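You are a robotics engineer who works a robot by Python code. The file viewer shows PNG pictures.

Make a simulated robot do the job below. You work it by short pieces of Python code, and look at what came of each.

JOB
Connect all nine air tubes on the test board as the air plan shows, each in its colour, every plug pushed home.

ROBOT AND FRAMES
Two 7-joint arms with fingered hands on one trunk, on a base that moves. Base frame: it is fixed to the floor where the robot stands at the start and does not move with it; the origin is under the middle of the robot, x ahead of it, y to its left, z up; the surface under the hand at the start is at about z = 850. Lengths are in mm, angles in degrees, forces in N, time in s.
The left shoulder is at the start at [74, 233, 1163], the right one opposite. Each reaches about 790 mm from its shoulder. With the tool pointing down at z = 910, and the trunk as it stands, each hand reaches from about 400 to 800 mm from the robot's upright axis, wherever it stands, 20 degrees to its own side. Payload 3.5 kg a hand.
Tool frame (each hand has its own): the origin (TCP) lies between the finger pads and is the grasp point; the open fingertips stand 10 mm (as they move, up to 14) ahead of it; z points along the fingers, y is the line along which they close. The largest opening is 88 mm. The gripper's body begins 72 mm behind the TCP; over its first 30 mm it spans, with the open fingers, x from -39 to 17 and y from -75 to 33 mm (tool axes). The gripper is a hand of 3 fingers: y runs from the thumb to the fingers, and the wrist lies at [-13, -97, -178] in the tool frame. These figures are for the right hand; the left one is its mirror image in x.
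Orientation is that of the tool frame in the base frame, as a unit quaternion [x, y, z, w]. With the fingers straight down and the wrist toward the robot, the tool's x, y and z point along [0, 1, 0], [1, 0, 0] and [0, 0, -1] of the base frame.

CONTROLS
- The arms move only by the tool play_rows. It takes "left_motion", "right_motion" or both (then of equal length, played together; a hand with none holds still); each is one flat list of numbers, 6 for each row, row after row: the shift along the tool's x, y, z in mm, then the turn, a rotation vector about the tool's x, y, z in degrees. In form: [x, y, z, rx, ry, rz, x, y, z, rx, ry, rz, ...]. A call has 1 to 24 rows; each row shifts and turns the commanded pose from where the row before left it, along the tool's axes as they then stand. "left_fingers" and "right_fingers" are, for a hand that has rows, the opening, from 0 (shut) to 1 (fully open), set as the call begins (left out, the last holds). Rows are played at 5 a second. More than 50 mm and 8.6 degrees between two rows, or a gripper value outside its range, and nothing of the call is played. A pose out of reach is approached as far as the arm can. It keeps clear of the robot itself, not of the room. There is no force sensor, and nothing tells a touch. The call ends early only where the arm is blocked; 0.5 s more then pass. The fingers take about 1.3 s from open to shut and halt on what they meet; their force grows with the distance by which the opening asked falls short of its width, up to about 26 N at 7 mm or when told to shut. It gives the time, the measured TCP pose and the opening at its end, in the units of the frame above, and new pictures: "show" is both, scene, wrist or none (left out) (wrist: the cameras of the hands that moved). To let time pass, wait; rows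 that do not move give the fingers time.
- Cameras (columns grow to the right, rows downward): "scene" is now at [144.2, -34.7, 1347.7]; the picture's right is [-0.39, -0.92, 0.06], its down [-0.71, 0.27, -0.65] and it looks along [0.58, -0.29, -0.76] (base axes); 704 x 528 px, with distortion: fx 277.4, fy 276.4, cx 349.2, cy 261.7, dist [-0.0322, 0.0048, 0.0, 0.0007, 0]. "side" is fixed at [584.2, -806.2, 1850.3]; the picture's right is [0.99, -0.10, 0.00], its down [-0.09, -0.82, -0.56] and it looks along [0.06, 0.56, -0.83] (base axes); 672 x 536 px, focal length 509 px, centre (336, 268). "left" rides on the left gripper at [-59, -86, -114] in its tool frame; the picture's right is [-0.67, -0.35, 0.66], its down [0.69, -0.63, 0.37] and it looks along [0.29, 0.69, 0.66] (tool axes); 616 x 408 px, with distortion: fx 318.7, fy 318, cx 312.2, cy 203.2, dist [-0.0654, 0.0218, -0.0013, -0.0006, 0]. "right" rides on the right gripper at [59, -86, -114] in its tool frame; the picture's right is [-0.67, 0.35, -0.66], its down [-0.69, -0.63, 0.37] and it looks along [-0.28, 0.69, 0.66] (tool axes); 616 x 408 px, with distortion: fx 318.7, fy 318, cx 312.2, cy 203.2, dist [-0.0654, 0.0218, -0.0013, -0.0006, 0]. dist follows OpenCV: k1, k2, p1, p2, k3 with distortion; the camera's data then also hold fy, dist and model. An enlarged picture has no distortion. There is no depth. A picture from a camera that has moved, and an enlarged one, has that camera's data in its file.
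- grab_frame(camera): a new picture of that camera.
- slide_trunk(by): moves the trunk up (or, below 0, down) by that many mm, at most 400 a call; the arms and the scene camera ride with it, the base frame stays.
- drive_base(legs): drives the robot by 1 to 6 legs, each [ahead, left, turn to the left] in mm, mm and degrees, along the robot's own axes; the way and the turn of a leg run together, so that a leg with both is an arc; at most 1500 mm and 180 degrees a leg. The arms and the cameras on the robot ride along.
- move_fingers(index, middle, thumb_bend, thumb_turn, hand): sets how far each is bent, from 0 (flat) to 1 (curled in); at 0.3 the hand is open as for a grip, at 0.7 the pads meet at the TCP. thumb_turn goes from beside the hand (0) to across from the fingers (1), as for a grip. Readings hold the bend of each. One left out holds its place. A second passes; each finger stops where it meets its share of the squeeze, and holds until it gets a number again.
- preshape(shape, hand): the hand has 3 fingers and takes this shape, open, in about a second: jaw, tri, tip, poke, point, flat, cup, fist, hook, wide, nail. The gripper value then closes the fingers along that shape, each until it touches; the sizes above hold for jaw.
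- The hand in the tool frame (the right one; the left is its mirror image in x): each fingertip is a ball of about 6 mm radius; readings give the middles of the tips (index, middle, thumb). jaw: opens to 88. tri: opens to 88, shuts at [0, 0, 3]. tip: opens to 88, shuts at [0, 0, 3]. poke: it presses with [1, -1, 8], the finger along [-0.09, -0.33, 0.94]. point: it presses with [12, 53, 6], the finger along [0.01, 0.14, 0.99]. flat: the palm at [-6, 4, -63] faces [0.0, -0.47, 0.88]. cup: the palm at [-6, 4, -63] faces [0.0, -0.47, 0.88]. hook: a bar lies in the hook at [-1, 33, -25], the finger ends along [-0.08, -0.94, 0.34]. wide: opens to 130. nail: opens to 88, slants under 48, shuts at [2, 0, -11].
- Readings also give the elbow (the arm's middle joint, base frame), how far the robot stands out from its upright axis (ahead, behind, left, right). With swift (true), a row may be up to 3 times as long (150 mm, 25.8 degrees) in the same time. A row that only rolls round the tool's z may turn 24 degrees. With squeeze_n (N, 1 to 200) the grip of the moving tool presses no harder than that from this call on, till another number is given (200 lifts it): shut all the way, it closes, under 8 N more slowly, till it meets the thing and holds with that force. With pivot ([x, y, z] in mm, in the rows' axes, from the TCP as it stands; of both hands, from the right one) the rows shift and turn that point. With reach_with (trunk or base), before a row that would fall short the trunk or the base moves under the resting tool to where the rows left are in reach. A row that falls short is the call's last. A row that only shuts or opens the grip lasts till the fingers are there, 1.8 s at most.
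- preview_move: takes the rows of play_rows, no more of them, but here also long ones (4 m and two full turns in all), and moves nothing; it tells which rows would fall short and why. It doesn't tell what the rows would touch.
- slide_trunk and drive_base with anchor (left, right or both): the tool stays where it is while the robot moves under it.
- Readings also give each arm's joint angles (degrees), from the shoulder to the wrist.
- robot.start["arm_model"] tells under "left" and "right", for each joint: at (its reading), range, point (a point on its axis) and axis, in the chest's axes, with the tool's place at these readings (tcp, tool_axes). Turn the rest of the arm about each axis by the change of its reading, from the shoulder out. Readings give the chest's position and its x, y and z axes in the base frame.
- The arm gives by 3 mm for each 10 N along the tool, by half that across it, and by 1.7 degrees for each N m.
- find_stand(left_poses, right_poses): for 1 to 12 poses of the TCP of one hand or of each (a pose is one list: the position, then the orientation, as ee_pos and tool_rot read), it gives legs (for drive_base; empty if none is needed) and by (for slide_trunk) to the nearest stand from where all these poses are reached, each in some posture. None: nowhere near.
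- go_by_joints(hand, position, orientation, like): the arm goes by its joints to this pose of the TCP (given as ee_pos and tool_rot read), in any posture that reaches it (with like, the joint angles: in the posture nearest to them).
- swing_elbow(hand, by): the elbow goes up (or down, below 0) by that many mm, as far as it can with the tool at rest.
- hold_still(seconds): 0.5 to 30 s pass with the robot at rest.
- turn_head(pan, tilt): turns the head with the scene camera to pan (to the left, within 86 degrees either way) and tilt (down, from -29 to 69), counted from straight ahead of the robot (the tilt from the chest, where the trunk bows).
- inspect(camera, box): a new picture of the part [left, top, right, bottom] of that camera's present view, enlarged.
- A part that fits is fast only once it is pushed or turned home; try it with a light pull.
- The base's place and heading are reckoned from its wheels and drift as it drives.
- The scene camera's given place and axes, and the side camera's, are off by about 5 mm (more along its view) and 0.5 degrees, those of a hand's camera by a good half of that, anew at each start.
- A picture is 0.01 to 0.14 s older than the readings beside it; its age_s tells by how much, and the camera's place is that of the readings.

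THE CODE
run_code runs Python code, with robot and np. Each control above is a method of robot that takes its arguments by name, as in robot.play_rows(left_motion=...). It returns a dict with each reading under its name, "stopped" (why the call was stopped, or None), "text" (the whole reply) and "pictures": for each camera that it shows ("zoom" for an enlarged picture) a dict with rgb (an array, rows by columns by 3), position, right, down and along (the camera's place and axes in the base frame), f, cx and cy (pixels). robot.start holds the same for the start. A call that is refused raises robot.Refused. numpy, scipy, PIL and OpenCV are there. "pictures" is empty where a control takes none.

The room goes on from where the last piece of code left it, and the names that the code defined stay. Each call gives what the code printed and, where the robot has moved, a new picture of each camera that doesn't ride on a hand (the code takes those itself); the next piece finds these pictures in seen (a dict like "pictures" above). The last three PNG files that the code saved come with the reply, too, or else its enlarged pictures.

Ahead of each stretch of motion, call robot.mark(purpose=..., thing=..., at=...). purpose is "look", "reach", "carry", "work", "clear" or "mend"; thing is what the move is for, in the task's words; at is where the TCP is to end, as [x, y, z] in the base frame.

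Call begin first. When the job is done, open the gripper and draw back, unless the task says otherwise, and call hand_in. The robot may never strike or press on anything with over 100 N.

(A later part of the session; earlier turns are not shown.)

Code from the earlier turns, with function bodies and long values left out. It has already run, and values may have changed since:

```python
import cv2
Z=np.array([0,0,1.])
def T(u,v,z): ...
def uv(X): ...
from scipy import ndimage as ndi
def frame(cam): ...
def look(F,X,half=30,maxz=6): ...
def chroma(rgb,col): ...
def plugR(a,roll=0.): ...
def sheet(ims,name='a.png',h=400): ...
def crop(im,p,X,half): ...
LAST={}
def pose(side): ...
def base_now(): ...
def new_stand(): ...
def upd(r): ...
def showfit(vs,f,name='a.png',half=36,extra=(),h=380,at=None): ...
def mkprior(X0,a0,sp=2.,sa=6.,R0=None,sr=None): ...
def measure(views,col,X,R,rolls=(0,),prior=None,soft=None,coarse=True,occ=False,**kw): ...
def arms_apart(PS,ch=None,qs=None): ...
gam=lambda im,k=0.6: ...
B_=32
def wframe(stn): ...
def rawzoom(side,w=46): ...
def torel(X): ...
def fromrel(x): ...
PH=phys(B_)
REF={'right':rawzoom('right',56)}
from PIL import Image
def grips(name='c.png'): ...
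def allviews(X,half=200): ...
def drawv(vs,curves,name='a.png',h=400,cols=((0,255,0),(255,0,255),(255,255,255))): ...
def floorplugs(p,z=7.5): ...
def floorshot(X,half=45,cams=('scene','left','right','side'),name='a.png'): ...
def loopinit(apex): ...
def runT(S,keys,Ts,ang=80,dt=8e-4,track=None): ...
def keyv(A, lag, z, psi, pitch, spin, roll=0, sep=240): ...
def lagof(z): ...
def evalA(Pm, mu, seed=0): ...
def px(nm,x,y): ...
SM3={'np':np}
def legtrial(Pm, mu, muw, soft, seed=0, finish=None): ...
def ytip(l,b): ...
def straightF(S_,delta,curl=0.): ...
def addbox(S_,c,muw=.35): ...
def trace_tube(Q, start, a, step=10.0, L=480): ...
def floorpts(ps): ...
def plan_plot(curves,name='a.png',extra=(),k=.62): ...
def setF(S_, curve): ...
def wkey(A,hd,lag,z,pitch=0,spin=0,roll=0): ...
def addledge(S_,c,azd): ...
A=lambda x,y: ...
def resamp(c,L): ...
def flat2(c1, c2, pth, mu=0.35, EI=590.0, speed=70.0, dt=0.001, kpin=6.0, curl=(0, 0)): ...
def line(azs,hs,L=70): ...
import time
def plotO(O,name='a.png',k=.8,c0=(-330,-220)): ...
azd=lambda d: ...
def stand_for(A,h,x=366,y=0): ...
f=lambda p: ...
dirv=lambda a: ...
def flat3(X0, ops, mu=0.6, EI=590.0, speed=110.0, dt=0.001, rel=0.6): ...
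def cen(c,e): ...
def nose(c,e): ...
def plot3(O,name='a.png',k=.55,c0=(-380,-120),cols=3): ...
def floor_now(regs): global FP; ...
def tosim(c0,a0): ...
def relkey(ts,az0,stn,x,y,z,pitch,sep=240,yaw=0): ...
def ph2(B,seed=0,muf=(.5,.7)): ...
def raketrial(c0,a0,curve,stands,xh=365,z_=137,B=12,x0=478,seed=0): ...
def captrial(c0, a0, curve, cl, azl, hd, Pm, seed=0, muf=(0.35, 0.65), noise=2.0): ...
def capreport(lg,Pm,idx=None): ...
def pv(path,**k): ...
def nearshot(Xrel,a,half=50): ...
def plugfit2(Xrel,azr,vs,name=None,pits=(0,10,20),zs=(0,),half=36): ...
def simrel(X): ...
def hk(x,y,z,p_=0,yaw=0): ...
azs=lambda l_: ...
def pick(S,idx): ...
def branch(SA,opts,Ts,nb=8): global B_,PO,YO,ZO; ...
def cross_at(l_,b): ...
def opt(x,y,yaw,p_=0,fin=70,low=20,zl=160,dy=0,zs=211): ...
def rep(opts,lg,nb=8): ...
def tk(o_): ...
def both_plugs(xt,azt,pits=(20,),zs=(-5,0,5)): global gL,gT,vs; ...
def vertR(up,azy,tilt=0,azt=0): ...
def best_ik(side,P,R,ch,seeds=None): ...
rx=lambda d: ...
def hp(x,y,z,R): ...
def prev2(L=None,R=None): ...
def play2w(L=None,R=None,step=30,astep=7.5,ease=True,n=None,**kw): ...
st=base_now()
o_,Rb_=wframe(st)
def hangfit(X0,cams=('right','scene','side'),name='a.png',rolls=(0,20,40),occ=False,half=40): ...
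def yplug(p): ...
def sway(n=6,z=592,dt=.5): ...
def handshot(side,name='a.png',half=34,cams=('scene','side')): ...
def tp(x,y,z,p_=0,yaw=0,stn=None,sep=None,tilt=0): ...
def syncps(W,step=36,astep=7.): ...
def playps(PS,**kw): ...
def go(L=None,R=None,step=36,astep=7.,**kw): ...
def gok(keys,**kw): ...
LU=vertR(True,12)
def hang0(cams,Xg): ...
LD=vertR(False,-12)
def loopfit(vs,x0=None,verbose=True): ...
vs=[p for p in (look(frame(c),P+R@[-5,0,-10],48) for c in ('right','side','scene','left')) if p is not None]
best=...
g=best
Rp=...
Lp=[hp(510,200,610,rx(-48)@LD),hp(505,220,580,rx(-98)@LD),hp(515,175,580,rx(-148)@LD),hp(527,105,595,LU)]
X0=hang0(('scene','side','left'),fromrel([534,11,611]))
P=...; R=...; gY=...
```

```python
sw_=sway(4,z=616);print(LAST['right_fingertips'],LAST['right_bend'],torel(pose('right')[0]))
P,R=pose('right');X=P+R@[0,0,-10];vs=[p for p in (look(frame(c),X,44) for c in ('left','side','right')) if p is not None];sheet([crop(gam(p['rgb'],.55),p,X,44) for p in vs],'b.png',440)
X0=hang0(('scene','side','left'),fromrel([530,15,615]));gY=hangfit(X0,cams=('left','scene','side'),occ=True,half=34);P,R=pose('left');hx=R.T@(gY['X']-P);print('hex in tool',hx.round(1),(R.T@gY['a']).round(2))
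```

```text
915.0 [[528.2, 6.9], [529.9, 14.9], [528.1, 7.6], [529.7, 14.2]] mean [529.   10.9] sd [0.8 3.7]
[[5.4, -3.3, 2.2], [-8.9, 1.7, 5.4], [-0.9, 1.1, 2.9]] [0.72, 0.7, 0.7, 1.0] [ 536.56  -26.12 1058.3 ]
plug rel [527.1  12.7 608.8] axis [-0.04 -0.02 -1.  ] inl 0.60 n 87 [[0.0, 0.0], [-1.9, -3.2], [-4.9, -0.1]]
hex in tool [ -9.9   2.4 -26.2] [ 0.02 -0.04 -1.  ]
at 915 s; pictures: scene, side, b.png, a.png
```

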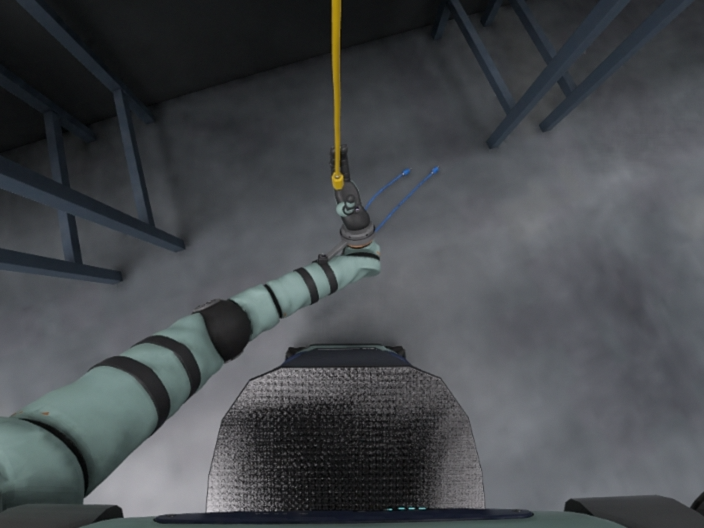

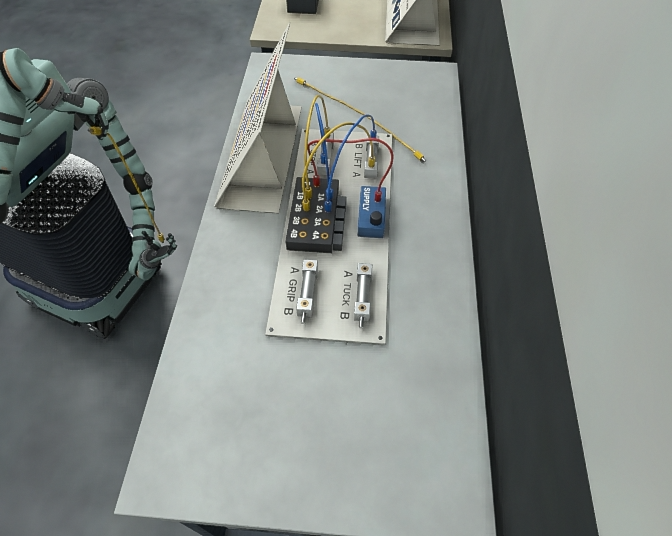

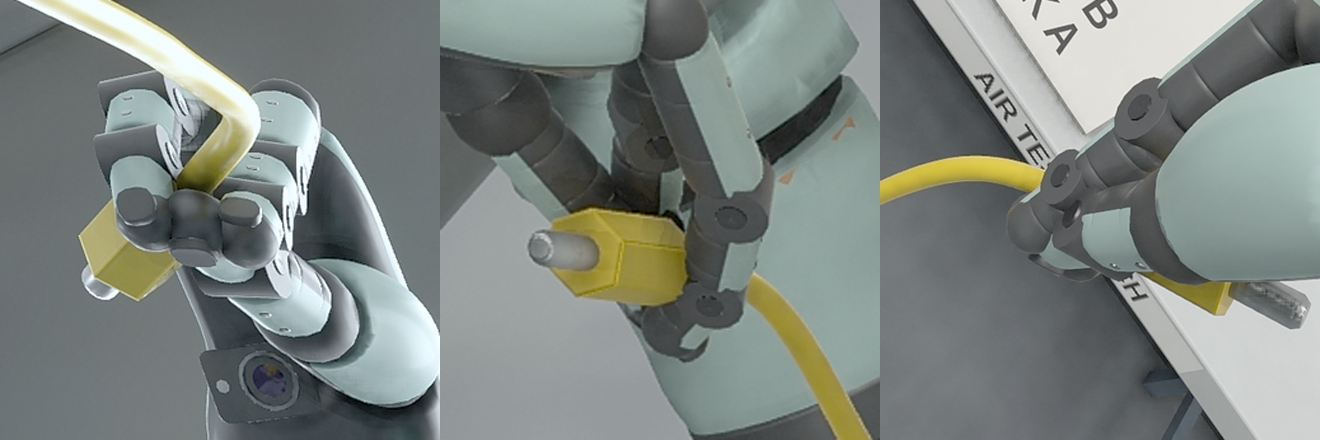

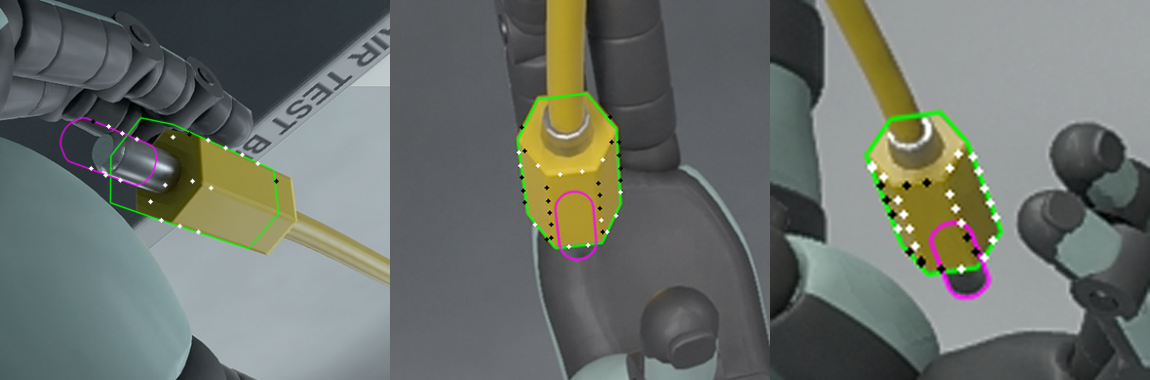

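```python
P,R=pose('left');d=R.T@(fromrel([528,10,615.5+20.5])-P)/3;r=upd(robot.play_rows(left_motion=[*map(float,d),0,0,0]*3+[0]*6*2,left_fingers=0.3,squeeze_n=8))
upd(robot.hold_still(seconds=4));
for i in range(3):
    upd(robot.hold_still(seconds=.5));P,R=pose('left');p=look(frame('left'),P+R@[0,0,-18],34);ch=cv2.GaussianBlur(chroma(p['rgb'],'y'),(0,0),1.);d=ndi.distance_transform_edt(ch>.25);y,x=np.nonzero(d>d.max()*.8);print(round(x.mean()),round(y.mean()))
gY=hangfit(P+R@[0,0,-20],cams=('left','scene','side'),occ=True,half=34);hx=R.T@(gY['X']-P);print('hex in tool',hx.round(1),(R.T@gY['a']).round(2))
```

```text
323 214
323 215
323 216
plug rel [527.5   9.7 613.6] axis [-0.08 -0.01 -1.  ] inl 0.59 n 63 [[0.0, 0.0], [-1.0, -0.1], [-4.9, 3.1]]
hex in tool [  1.1  -1.7 -22.1] [-0.   -0.07 -1.  ]
at 922 s; pictures: scene, side, a.png
```

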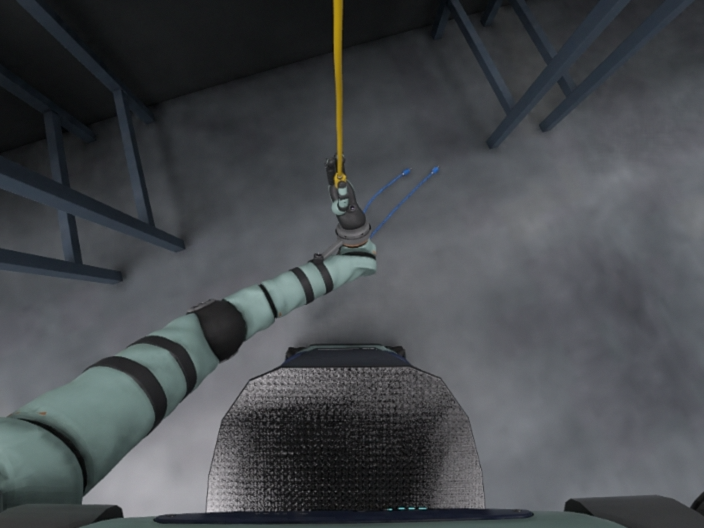

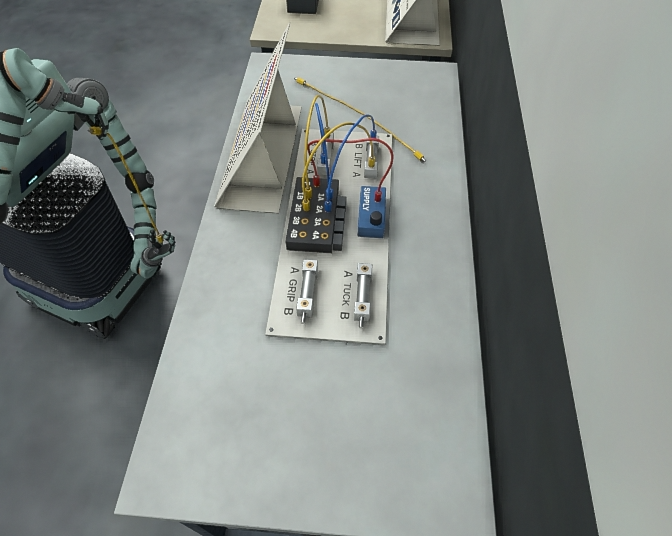

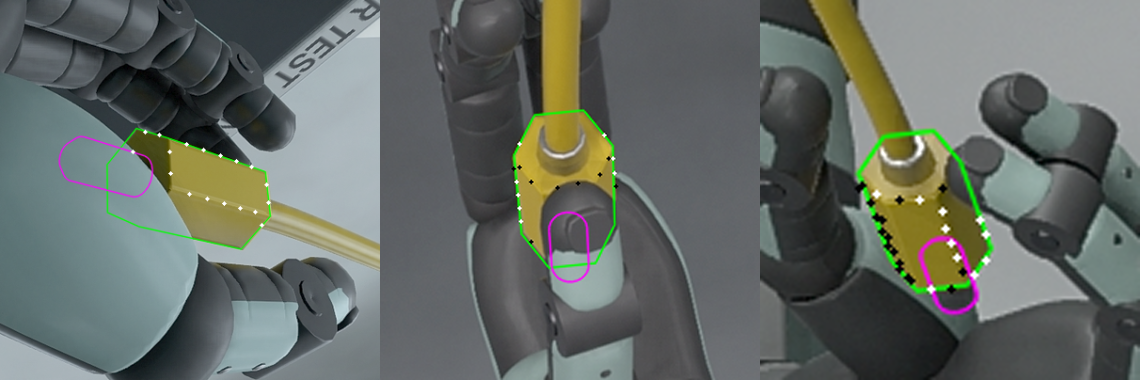

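```python
r=upd(robot.play_rows(left_motion=[0.5,0,0,0,0,0]+[0]*6*8,left_fingers=0.0,squeeze_n=5));upd(robot.hold_still(seconds=1));print(LAST['left_grip_width'],LAST['left_bend'],LAST['left_fingertips'])
handshot('left')
```

```text
0.0 [0.7, 0.7, 0.7, 1.0] [[-6.4, 1.3, 2.5], [6.1, 3.0, 5.2], [0.4, -8.4, 2.7]]
at 927 s; pictures: scene, side, a.png
```

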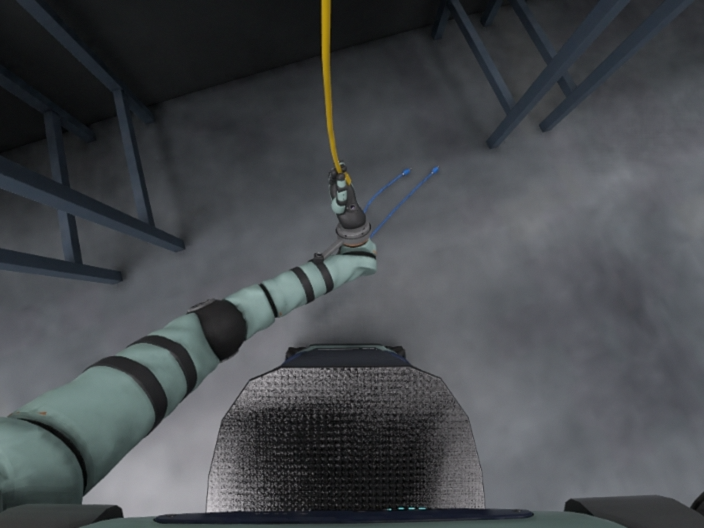

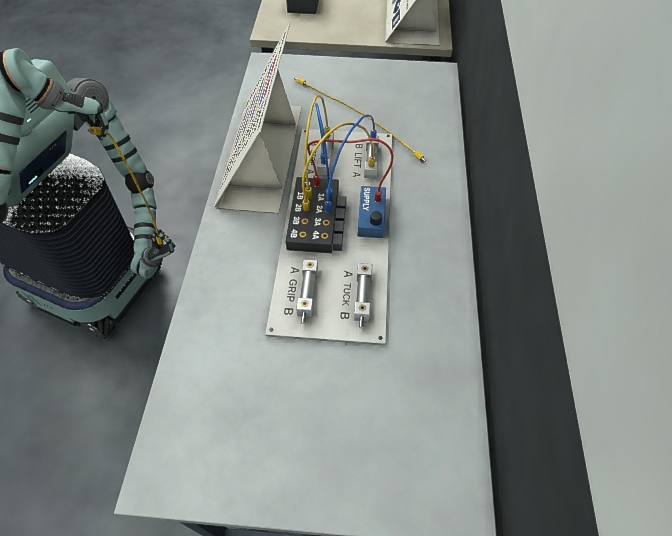

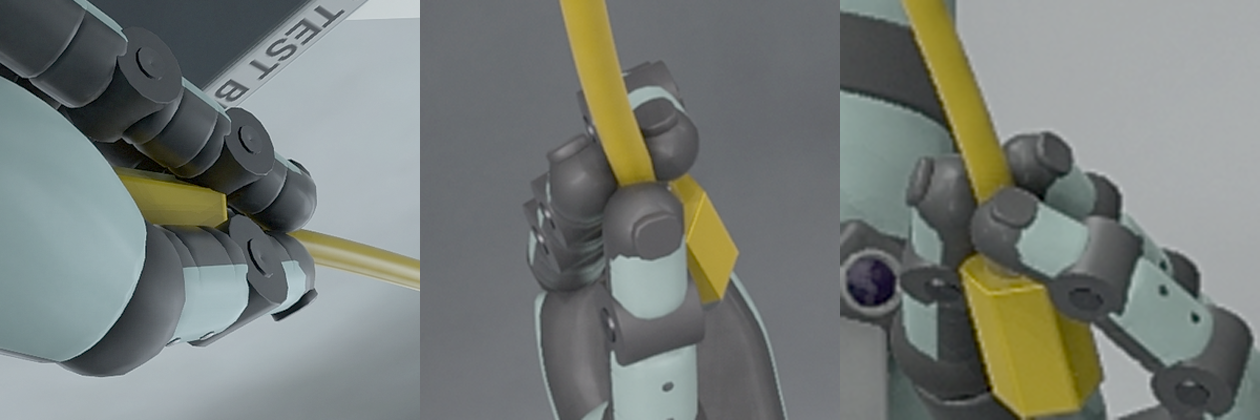

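```python
REF['left']=rawzoom('left',56);LP=dict(sep=200,rho={'left':15,'right':32},ang={'left':92,'right':98},dp={'left':0,'right':8},dz={'left':0,'right':0})
E1=tp(490,0,470,4);E2=tp(440,0,290,4)
Lp=[hp(527,40,640,rx(-170)@LD),hp(522,95,632,rx(-142)@LD),hp(510,160,605,rx(-96)@LD),hp(500,150,560,rx(-45)@LD),E1['left'],E2['left']]
Rp=[hp(538,-30,1010,vertR(False,33)),hp(542,-42,950,vertR(False,33)),hp(550,-65,830,vertR(False,32)),hp(540,-90,660,vertR(False,32)),E1['right'],E2['right']]
PS=syncps({'left':Lp,'right':Rp},42,7.6);print(len(PS['left']),np.round([np.linalg.norm(a[0]-b[0]) for a,b in zip(PS['left'],PS['right'])][::4]),arms_apart(PS))
robot.mark(purpose='mend',thing='blue tube on the floor',at=fromrel([440,0,290]).round().tolist())
r=go(Lp,Rp,step=42,astep=7.6);grips('c.png');HEXC={'left':np.array([0,2.,3]),'right':np.array([3,11.,-3])}
if r: vs=allviews(fromrel([440,0,200]),190);LC,LX=loopfit(vs,loopinit(fromrel([445,5,130])));drawv(vs,[LC],'a.png')
```

```text
34 [411. 360. 342. 328. 295. 265. 222. 198. 199.] 97.85805466667725
left 34 rows t 934.8 tcp rel [441.4 101.4 292.4] miss [ 1.7  0.8 -0.6] 0.3 deg grip 0.0 q [ 37  32 -56  94   7 -63  79] elbow [230. 364. 592.]
right 34 rows t 934.8 tcp rel [443.8 -98.4 292.1] miss [ 3.4 -0.3 -0.8] 0.7 deg grip 0.2 q [ 42  34 -55  92  30 -62  50] elbow [ 264. -360.  599.]
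left 0.0 [0.71, 0.69, 0.7, 1.0] [[-7.1, -2.3, 1.9], [7.2, 4.8, 4.2], [0.0, -8.1, 2.4]]
right 0.2 [0.72, 0.71, 0.32, 1.0] [[5.8, -2.4, 2.4], [-6.0, 1.0, 4.1], [1.5, 1.5, 2.1]]
loop (robot frame): [[443, 101, 289], [425, 86, 204], [405, 40, 139], [400, 0, 135], [402, -36, 152], [409, -58, 186], [420, -62, 224], [468, -49, 271], [452, -90, 292]] lowest [401.  16. 134.] len 473 seen [39, 38, 42, 17]
at 935 s; pictures: scene, side, c.png, a.png
```

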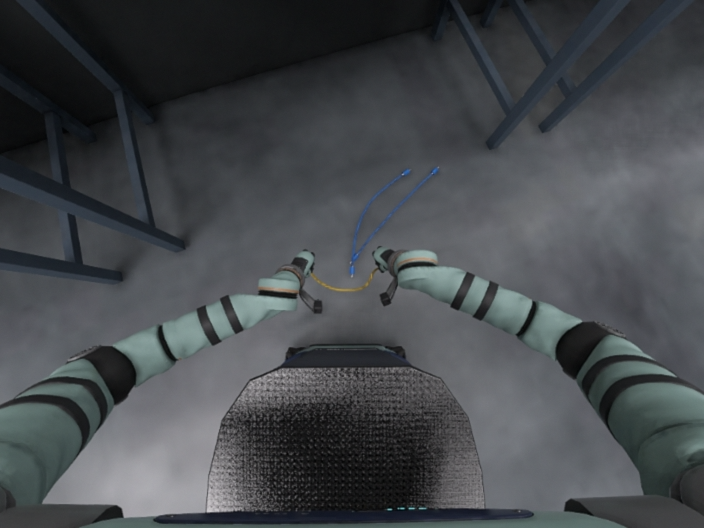

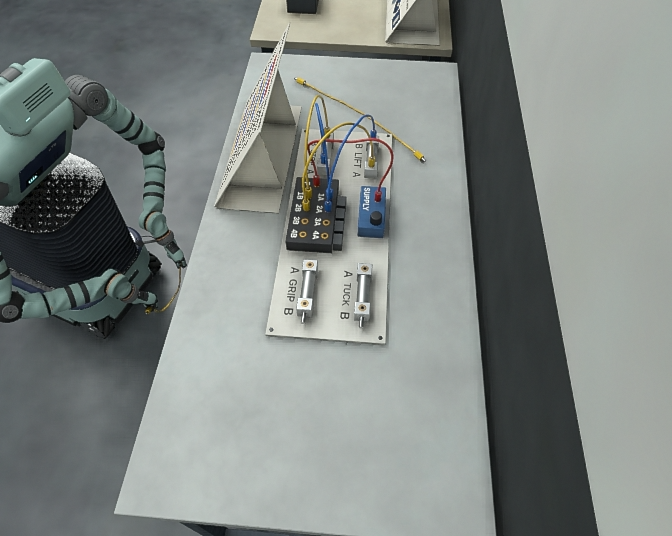

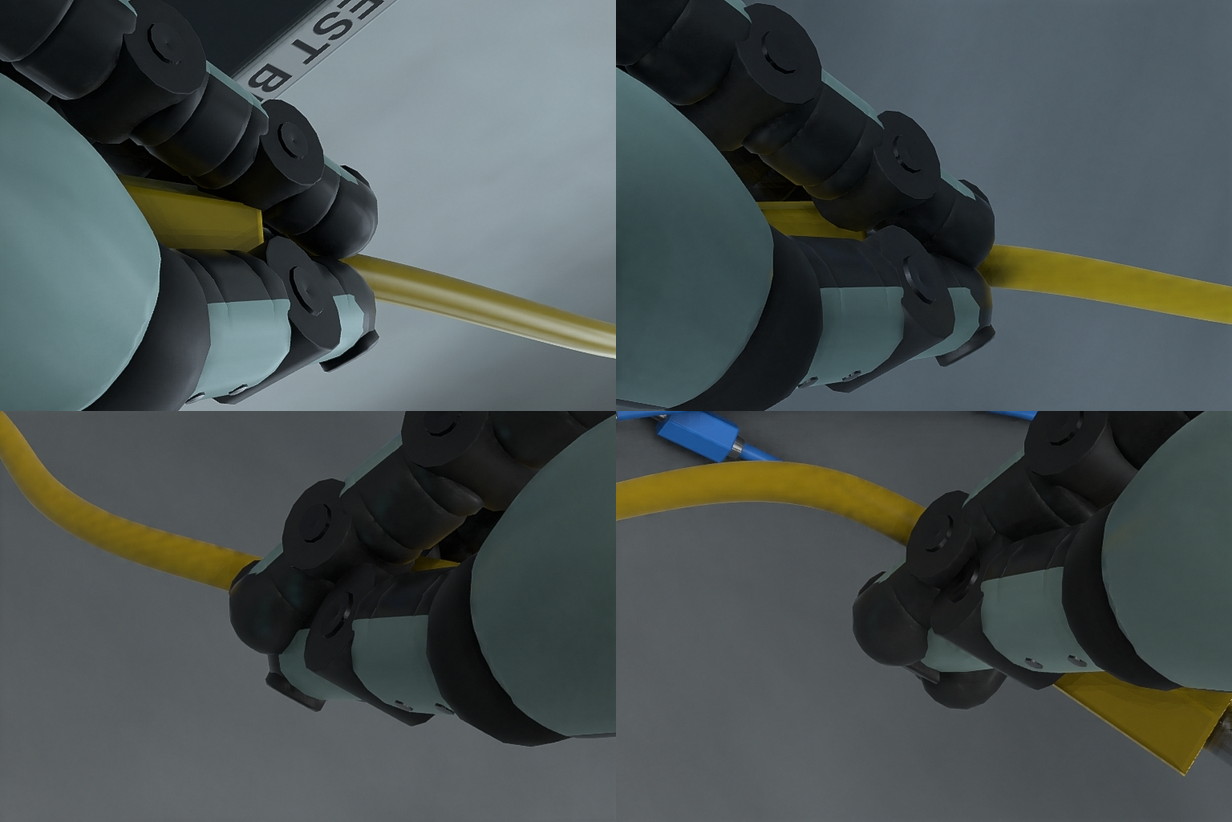

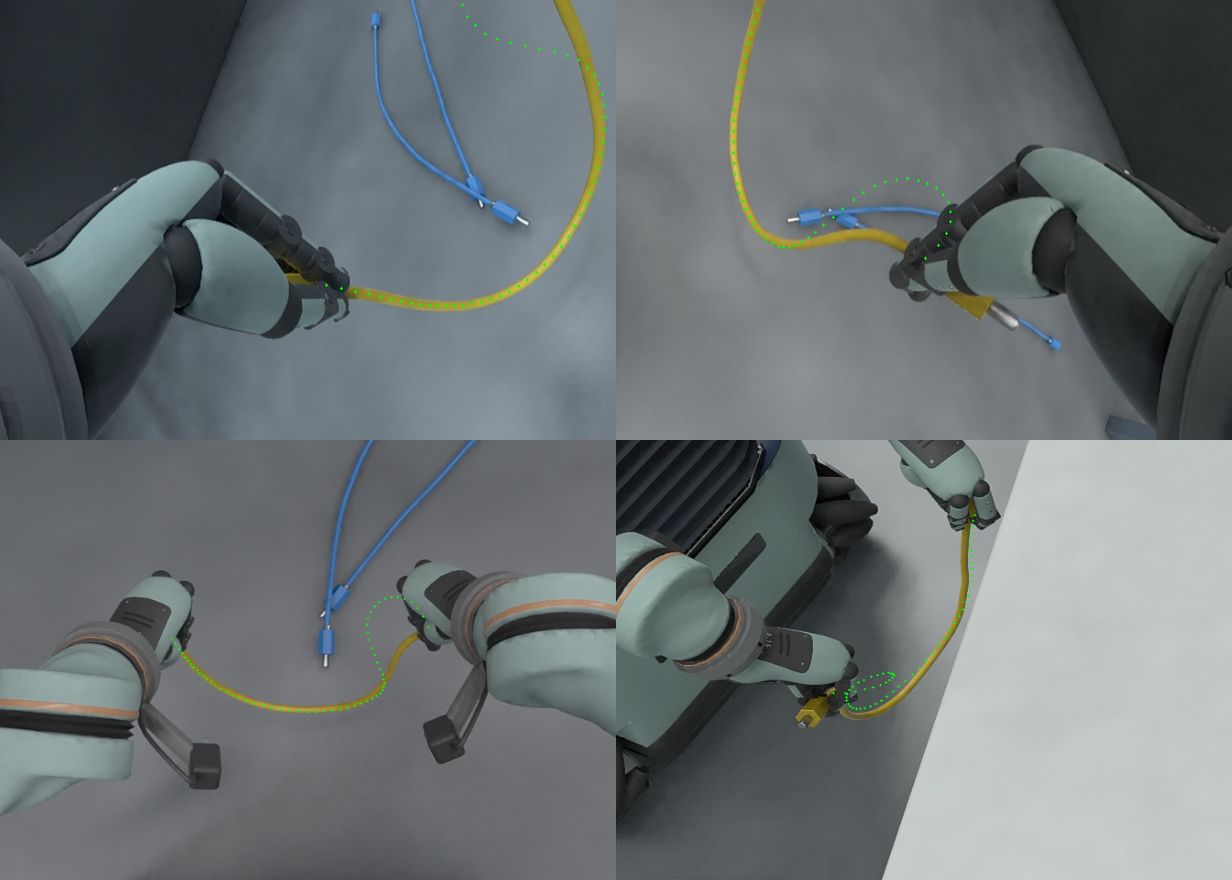

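```python
LLEN=425
o=floorshot(fromrel([510,-22,12]),50,('scene','left','right'),'a.png');vs=list(o.values());pl=floorplugs(o['scene'],z=10)
gT=plugfit2([485,-20,12],180,vs,'b.png',pits=(-10,-3),zs=(-3,2));gL=plugfit2([537,-31,7],141,vs,None,pits=(0,))
d=-dirv(gT['azr']-3);a=dirv(gL['azr']);s=np.linalg.solve(np.c_[d,-a],(gL['rel']-gT['rel'])[:2]);print(s)
```

```text
plug rel [534. -31.  10.] uv [-502.   68.   10.] nose az 149
  plug rel [486. -20.  10.] uv [-544.   94.   10.] nose az 152
plug rel [483.5 -20.   18.2] pitch -2.0 az rel 178 inl 0.65 n 130 [[0.0, 0.0], [-0.1, 0.1], [-0.1, -0.0]]
plug rel [534.2 -31.3   7.4] pitch -0.4 az rel 142 inl 0.69 n 127 [[0.0, 0.0], [-0.3, 0.2], [-0.1, 0.0]]
[40.65 12.97]
at 935 s; pictures: a.png, b.png
```

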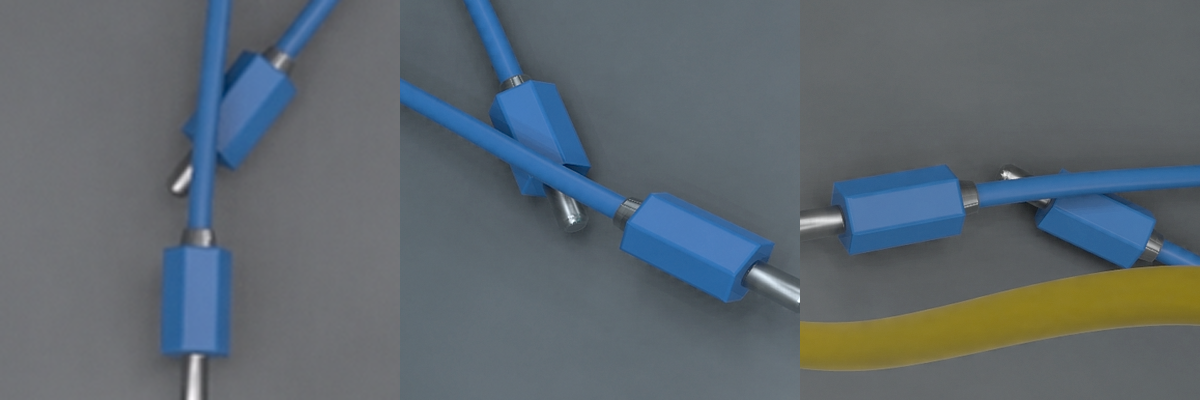

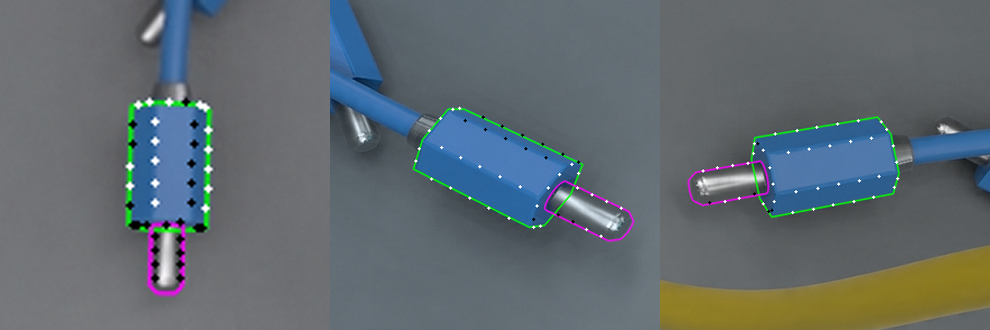

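```python
for ks in ([tp(425,-36,200,-4),tp(425,-36,143,-4)],[tp(410,-36,200,-4),tp(410,-36,140,-4)]): print(prev2([k['left'] for k in ks],[k['right'] for k in ks]))
robot.mark(purpose='mend',thing='blue tube on the floor',at=fromrel([415,-36,150]).round().tolist())
r=gok([tp(415,-34,200,-4),tp(410,-36,152,-4)],step=24,squeeze_n=6)
def loopinit2(apex,bul=(0,0)):
    x=loopinit(apex);return x
if r: vs=allviews(fromrel([430,-30,60]),170);LC,LX=loopfit(vs[:3],loopinit(fromrel([395,-20,3])));drawv(vs[:3],[LC],'a.png');grips('c.png')
```

```text
every row is in reach
every row is in reach
left 9 rows t 937.7 tcp rel [412.   62.4 153.9] miss [ 1.3 -2.3 -1.1] 0.4 deg grip 0.0 q [ 39   8 -62  42 -46 -37 113] elbow [224. 236. 565.]
right 9 rows t 937.7 tcp rel [ 409.7 -134.8  154.5] miss [-0.2  0.9 -0.5] 0.5 deg grip 0.2 q [ 36  21 -52  55  -9 -24  52] elbow [ 220. -301.  572.]
loop (robot frame): [[414, 62, 151], [407, 56, 80], [397, 27, 24], [387, -6, 14], [380, -41, 13], [374, -75, 17], [374, -99, 35], [389, -110, 100], [418, -126, 156]] lowest [382. -34.  13.] len 413 seen [34, 48, 49]
left 0.0 [0.72, 0.69, 0.7, 1.0] [[-6.3, -4.3, 0.8], [6.4, 4.1, 5.4], [0.0, -8.1, 2.4]]
right 0.2 [0.71, 0.71, 0.32, 1.0] [[7.3, -3.6, 1.4], [-6.0, 1.0, 4.1], [-0.4, -0.1, 2.6]]
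at 938 s; pictures: scene, side, a.png, c.png
```

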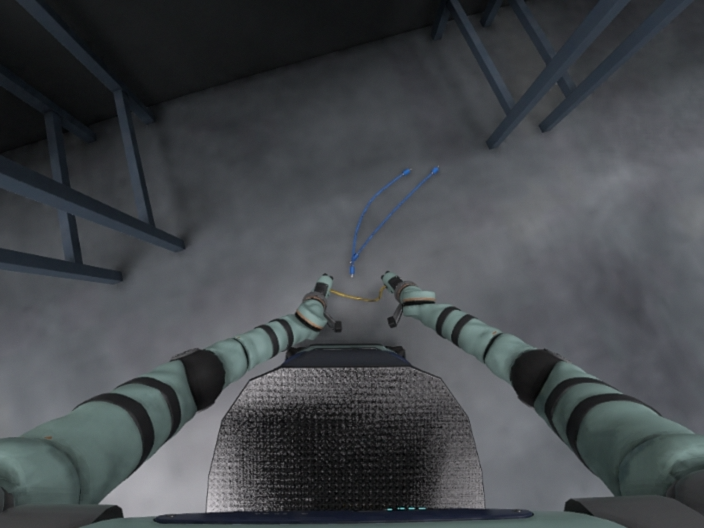

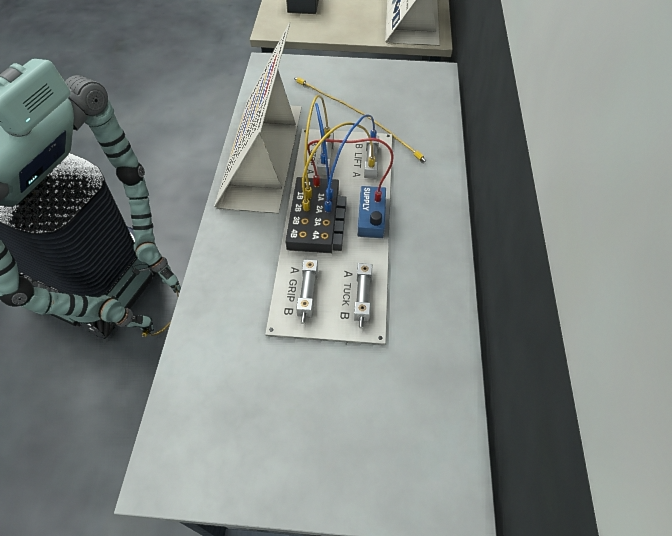

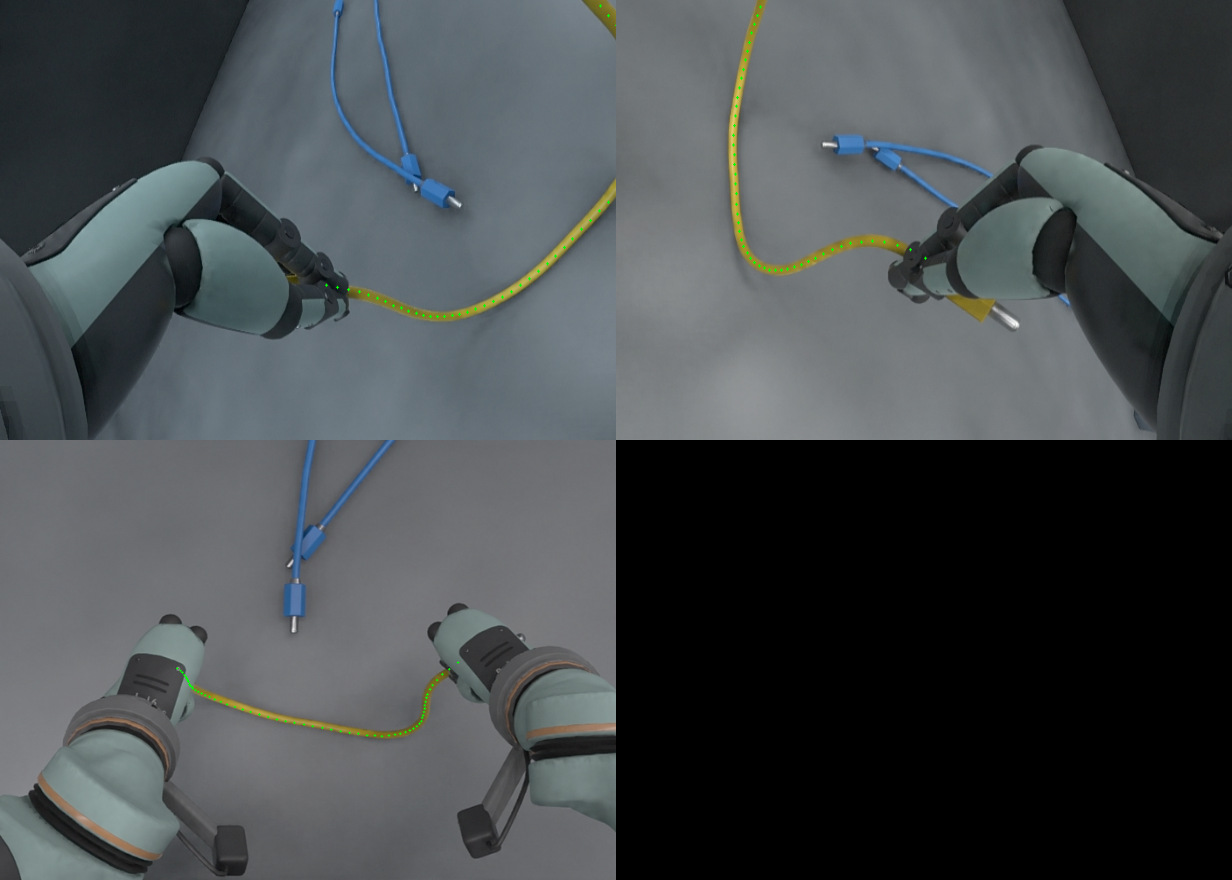

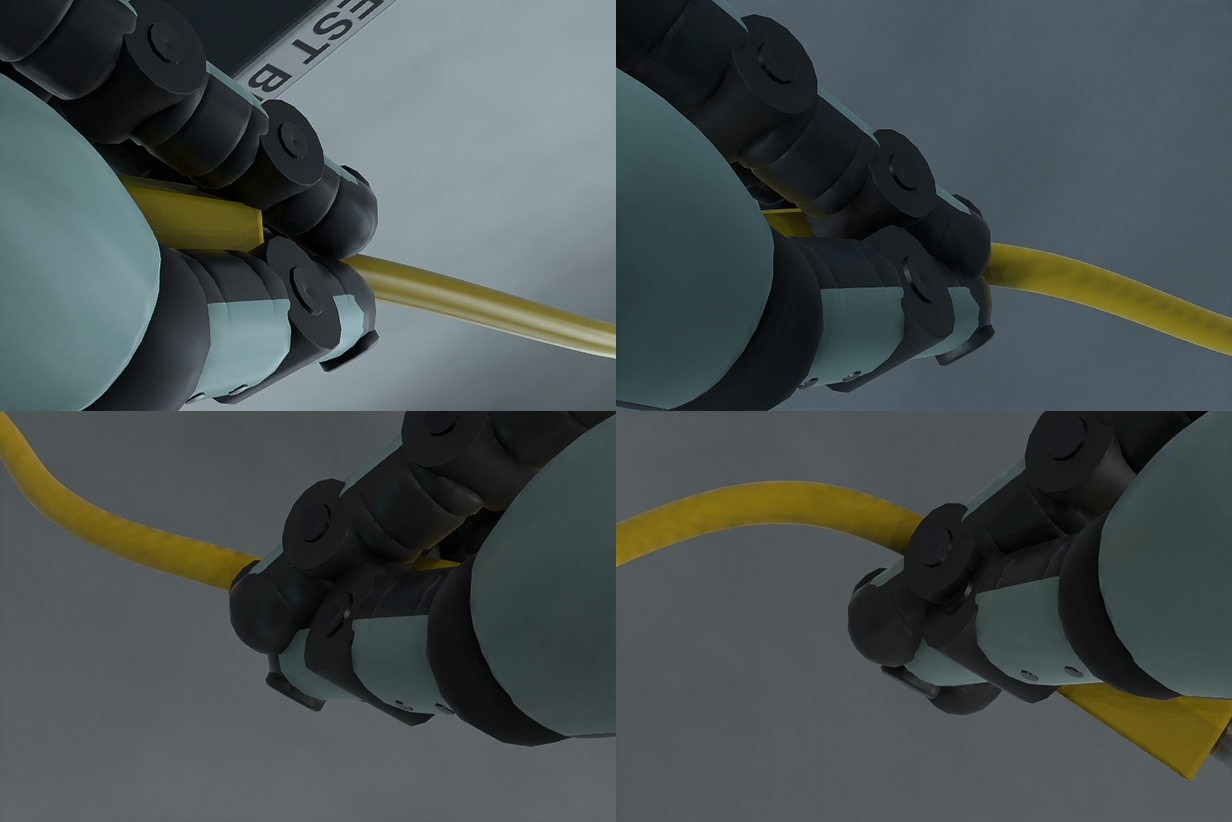

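```python
def step_base(a,l,h=0):
    global st,o_,Rb_
    r=upd(robot.drive_base(legs=[[float(a),float(l),float(h)]]));new_stand();st=base_now();o_,Rb_=wframe(st);print('t',LAST['time_s'],st,r.get('stopped'));return r
robot.mark(purpose='mend',thing='blue tube on the floor',at=fromrel([510,-18,152]).round().tolist())
step_base(100,18)
p=look(frame('scene'),fromrel([390,-35,10]),110);Image.fromarray(gam(p['rgb'],.7)).save('a.png');pl=floorplugs(p,12)
Image.fromarray(np.hstack([gam(frame(c)['rgb'],.7) for c in ('left','right')])).save('b.png')
```

```text
t 938.9 [-894.76  264.75  -19.66] None
  plug rel [437. -53.  12.] uv [-501.   68.   12.] nose az 166
  plug rel [387. -42.  12.] uv [-544.   95.   12.] nose az 153
at 939 s; pictures: scene, side, a.png, b.png
```

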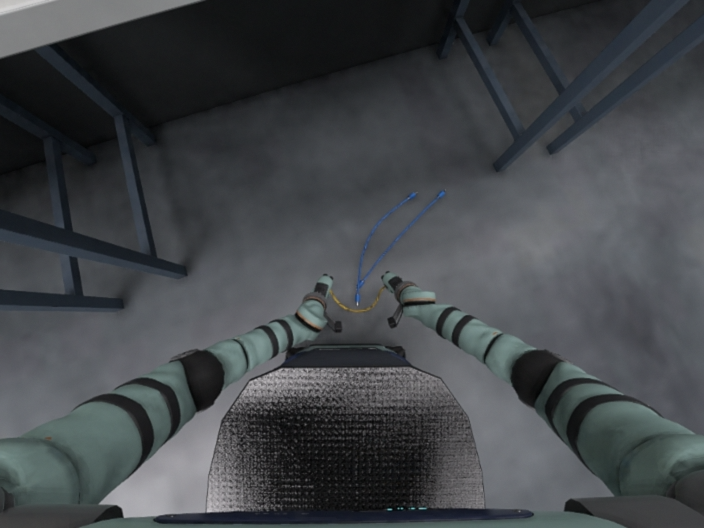

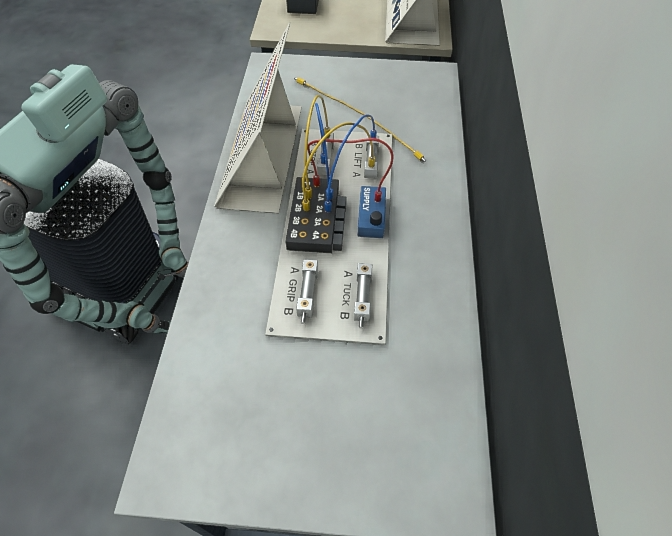

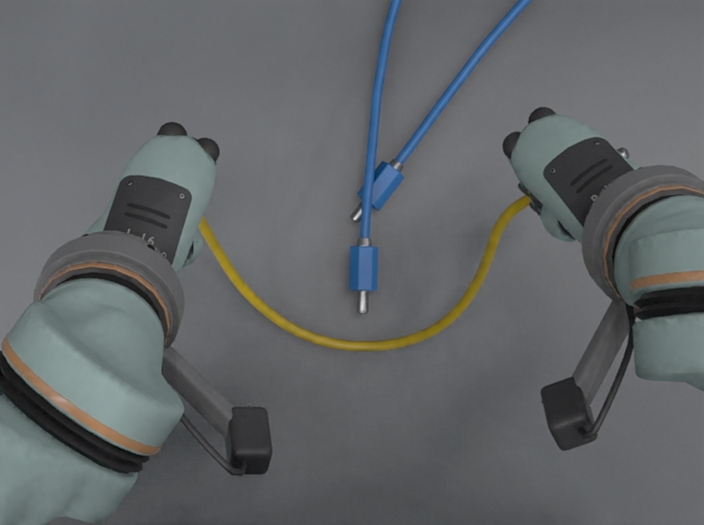

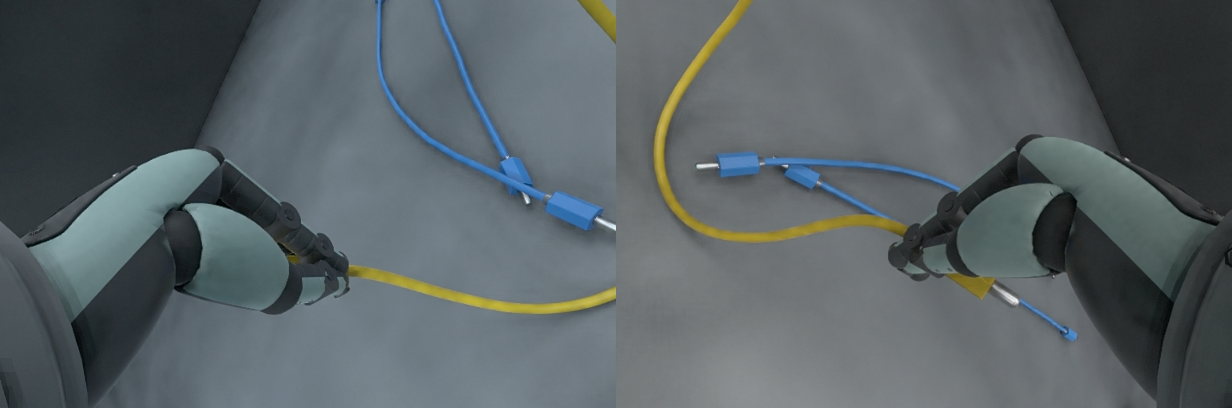

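```python
r=gok([tp(414,-36,148,-4)],step=10);step_base(72,0)
o=floorshot(fromrel([335,-42,12]),60,('scene','left','right'),'a.png')
```

```text
left 3 rows t 940.6 tcp rel [414.2  61.5 150. ] miss [-0.9 -2.2 -1. ] 0.5 deg grip 0.0 q [ 40   8 -62  40 -48 -37 116] elbow [228. 233. 565.]
right 3 rows t 940.6 tcp rel [ 414.2 -135.3  150.1] miss [-0.1  0.3 -0.9] 0.4 deg grip 0.2 q [ 36  20 -52  53 -11 -23  52] elbow [ 227. -299.  568.]
t 941.6 [-824.19  236.67  -19.46] None
at 942 s; pictures: scene, side, a.png
```

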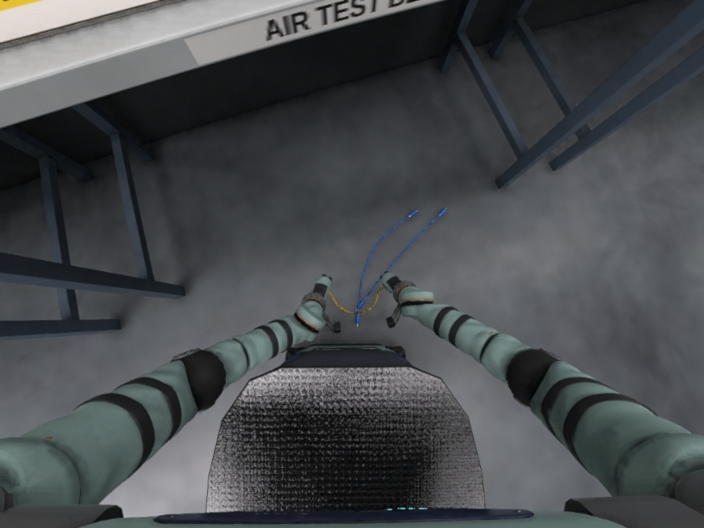

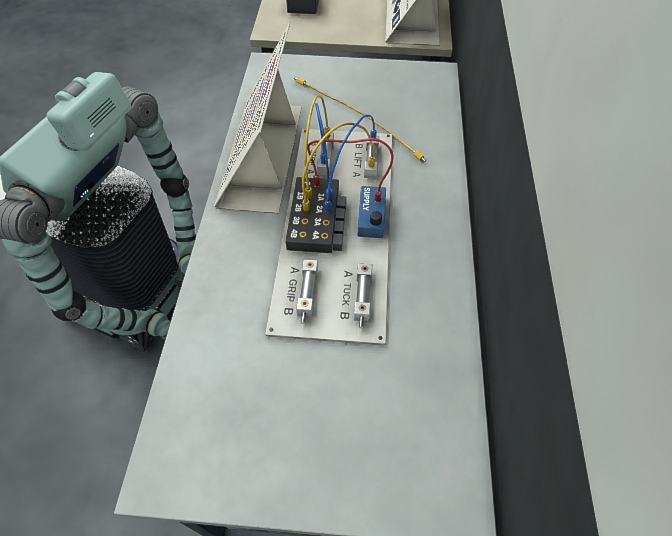

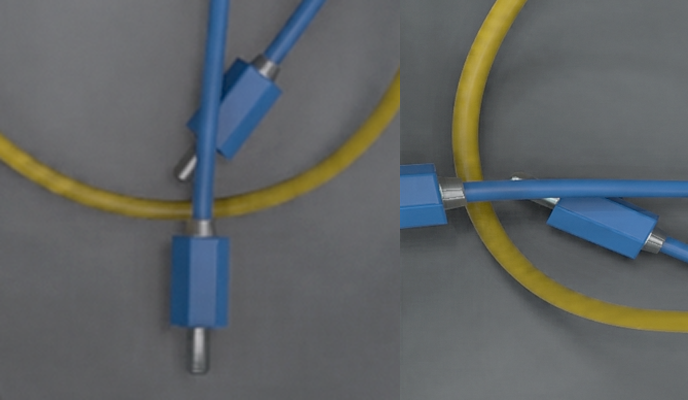

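```python
Q,ps=floor_now((((-470,40),130),((-330,-200),170)));keep=np.array([torel(T(*q,0))[0]>260 for q in Q]);Q=Q[keep];FP=Q[::3]
pl=floorplugs(ps[1]);cT=uv(fromrel([311,-41,0]))[:2];TB2=trace_tube(Q,cT,dirv(178+st[2]));print(cT,TB2[::4].round().tolist())
def under2(S,b):
    Fp=S.F[b,1:];Hh=S.H[b,8:17];d=np.linalg.norm(Fp[:,None]-Hh[None],axis=2);i,j=np.unravel_index(d.argmin(),d.shape);return (19+20*i) if d.min()<16 else -1
def slidetrial(ends,B0=8,lift=380):
    n=len(ends);ph2(B0*n,3,(.85,1.15));a0=dirv(148);c0=np.array([-544.,142]);ts,az0=tosim(c0,a0);cv=np.array([[-544,142],[-510,121],[-477,98],[-445,74],[-414,49],[-387,20],[-361,-11],[-336,-43],[-315,-77],[-298,-113],[-282,-149],[-266,-186],[-252,-224.]]);a=np.r_[0,np.cumsum(np.linalg.norm(np.diff(cv,axis=0),axis=1))];at=lambda s:np.c_[np.interp(s,a,cv[:,0]),np.interp(s,a,cv[:,1])];E=np.repeat(np.array(ends,float),B0,0);o=np.ones(B_)
    kk=lambda s,lag,z,h:keyv(ts(at(s*o)),lag,z,h-az0-180,12,0)
    keys=[kk(25,35,175,-25),kk(25,70,166,-25),kk(90,70,168,-28),kk(E[:,0],55,E[:,1],-35),kk(E[:,0],38,300,-35),kk(E[:,0],38,180+lift,-35),kk(E[:,0],38,180+lift,-35)]
    S_=SM3['newU'](keys[0],80,**{**PH,'win':(7,17)});setF(S_,ts(cv));S_.K=17;S_.sT=np.zeros((B_,10,17,3));S_.H[:,:,2]=np.maximum(S_.H[:,:,2],3);S_.F[:,:5,2]+=[6,8,8,6,3];out=[]
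    for k0,k1,T_ in zip(keys,keys[1:],(.4,.7,1.1,1.,1.6,.8)):
        runT(S_,[k0,k1],(T_,));out.append([under2(S_,b) for b in range(B_)])
    for j,e in enumerate(ends): print(e,[o_[j*B0:(j+1)*B0] for o_ in (out[1],out[2],out[3],out[5])])
t0=time.time();slidetrial([(170,200),(200,200),(240,200),(240,230)],6);print(time.time()-t0);Image.new('RGB',(8,8)).save('a.png')
```

```text
plug rel [ 714. -374.    8.] uv [-276. -354.    8.] nose az -65
  plug rel [ 706. -259.    7.] uv [-245. -243.    7.] nose az -75
[-544.61   94.42] [[-545.0, 94.0], [-508.0, 79.0], [-472.0, 62.0], [-436.0, 44.0], [-402.0, 23.0], [-370.0, -2.0], [-342.0, -30.0], [-316.0, -61.0], [-295.0, -95.0], [-280.0, -132.0], [-266.0, -170.0], [-254.0, -208.0], [-242.0, -246.0]]
(170, 200) [[np.int64(99), np.int64(99), np.int64(99), np.int64(99), np.int64(99), np.int64(99)], [np.int64(179), np.int64(179), np.int64(179), np.int64(179), np.int64(179), np.int64(179)], [np.int64(179), np.int64(179), np.int64(179), np.int64(179), np.int64(179), np.int64(179)], [np.int64(179), np.int64(179), np.int64(179), np.int64(179), np.int64(179), np.int64(179)]]
(200, 200) [[np.int64(99), np.int64(99), np.int64(99), np.int64(99), np.int64(99), np.int64(99)], [np.int64(219), np.int64(219), np.int64(219), np.int64(219), np.int64(219), np.int64(219)], [np.int64(219), np.int64(219), np.int64(219), np.int64(219), np.int64(219), np.int64(219)], [np.int64(219), np.int64(219), np.int64(239), np.int64(219), np.int64(219), np.int64(219)]]
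(240, 200) [[np.int64(99), np.int64(99), np.int64(99), np.int64(99), np.int64(99), np.int64(99)], [np.int64(259), np.int64(259), np.int64(239), np.int64(239), np.int64(259), np.int64(239)], [np.int64(259), np.int64(259), np.int64(259), np.int64(259), np.int64(259), np.int64(259)], [np.int64(259), np.int64(259), np.int64(259), np.int64(259), np.int64(259), np.int64(259)]]
(240, 230) [[np.int64(99), np.int64(99), np.int64(99), np.int64(99), np.int64(99), np.int64(99)], [np.int64(239), np.int64(239), np.int64(219), np.int64(259), np.int64(239), np.int64(239)], [np.int64(239), np.int64(239), np.int64(239), np.int64(259), np.int64(259), np.int64(239)], [np.int64(239), np.int64(239), np.int64(239), np.int64(259), np.int64(259), np.int64(239)]]
20.306177616119385
at 942 s; pictures: a.png
```

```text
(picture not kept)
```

```python
robot.mark(purpose='mend',thing='blue tube on the floor',at=fromrel([425,16,154]).round().tolist())
r=gok([tp(392,-36,160,-4),tp(384,-30,180,-4),tp(398,14,180,-4),tp(432,16,155,-4)],step=12)
p=look(frame('scene'),fromrel([400,-15,10]),130);Image.fromarray(gam(p['rgb'],.7)).save('a.png');pl=floorplugs(p,10)
Image.fromarray(np.hstack([gam(frame(c)['rgb'],.7) for c in ('left','right')])).save('b.png')
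```

```text
left 15 rows t 945.0 tcp rel [432.6 115.6 156.5] miss [ 0.7 -0.5 -1.5] 0.2 deg grip 0.0 q [ 38  16 -59  48 -45 -33 111] elbow [230. 277. 567.]
right 15 rows t 945.0 tcp rel [432.1 -83.7 156.3] miss [-0.2  0.1 -1.7] 0.5 deg grip 0.2 q [ 40  13 -51  48  -8 -26  50] elbow [ 241. -255.  569.]
  plug rel [368. -45.  10.] uv [-492.   71.   10.] nose az 119
  plug rel [344.  42.  10.] uv [-486.  162.   10.] nose az 130
at 945 s; pictures: scene, side, a.png, b.png
```

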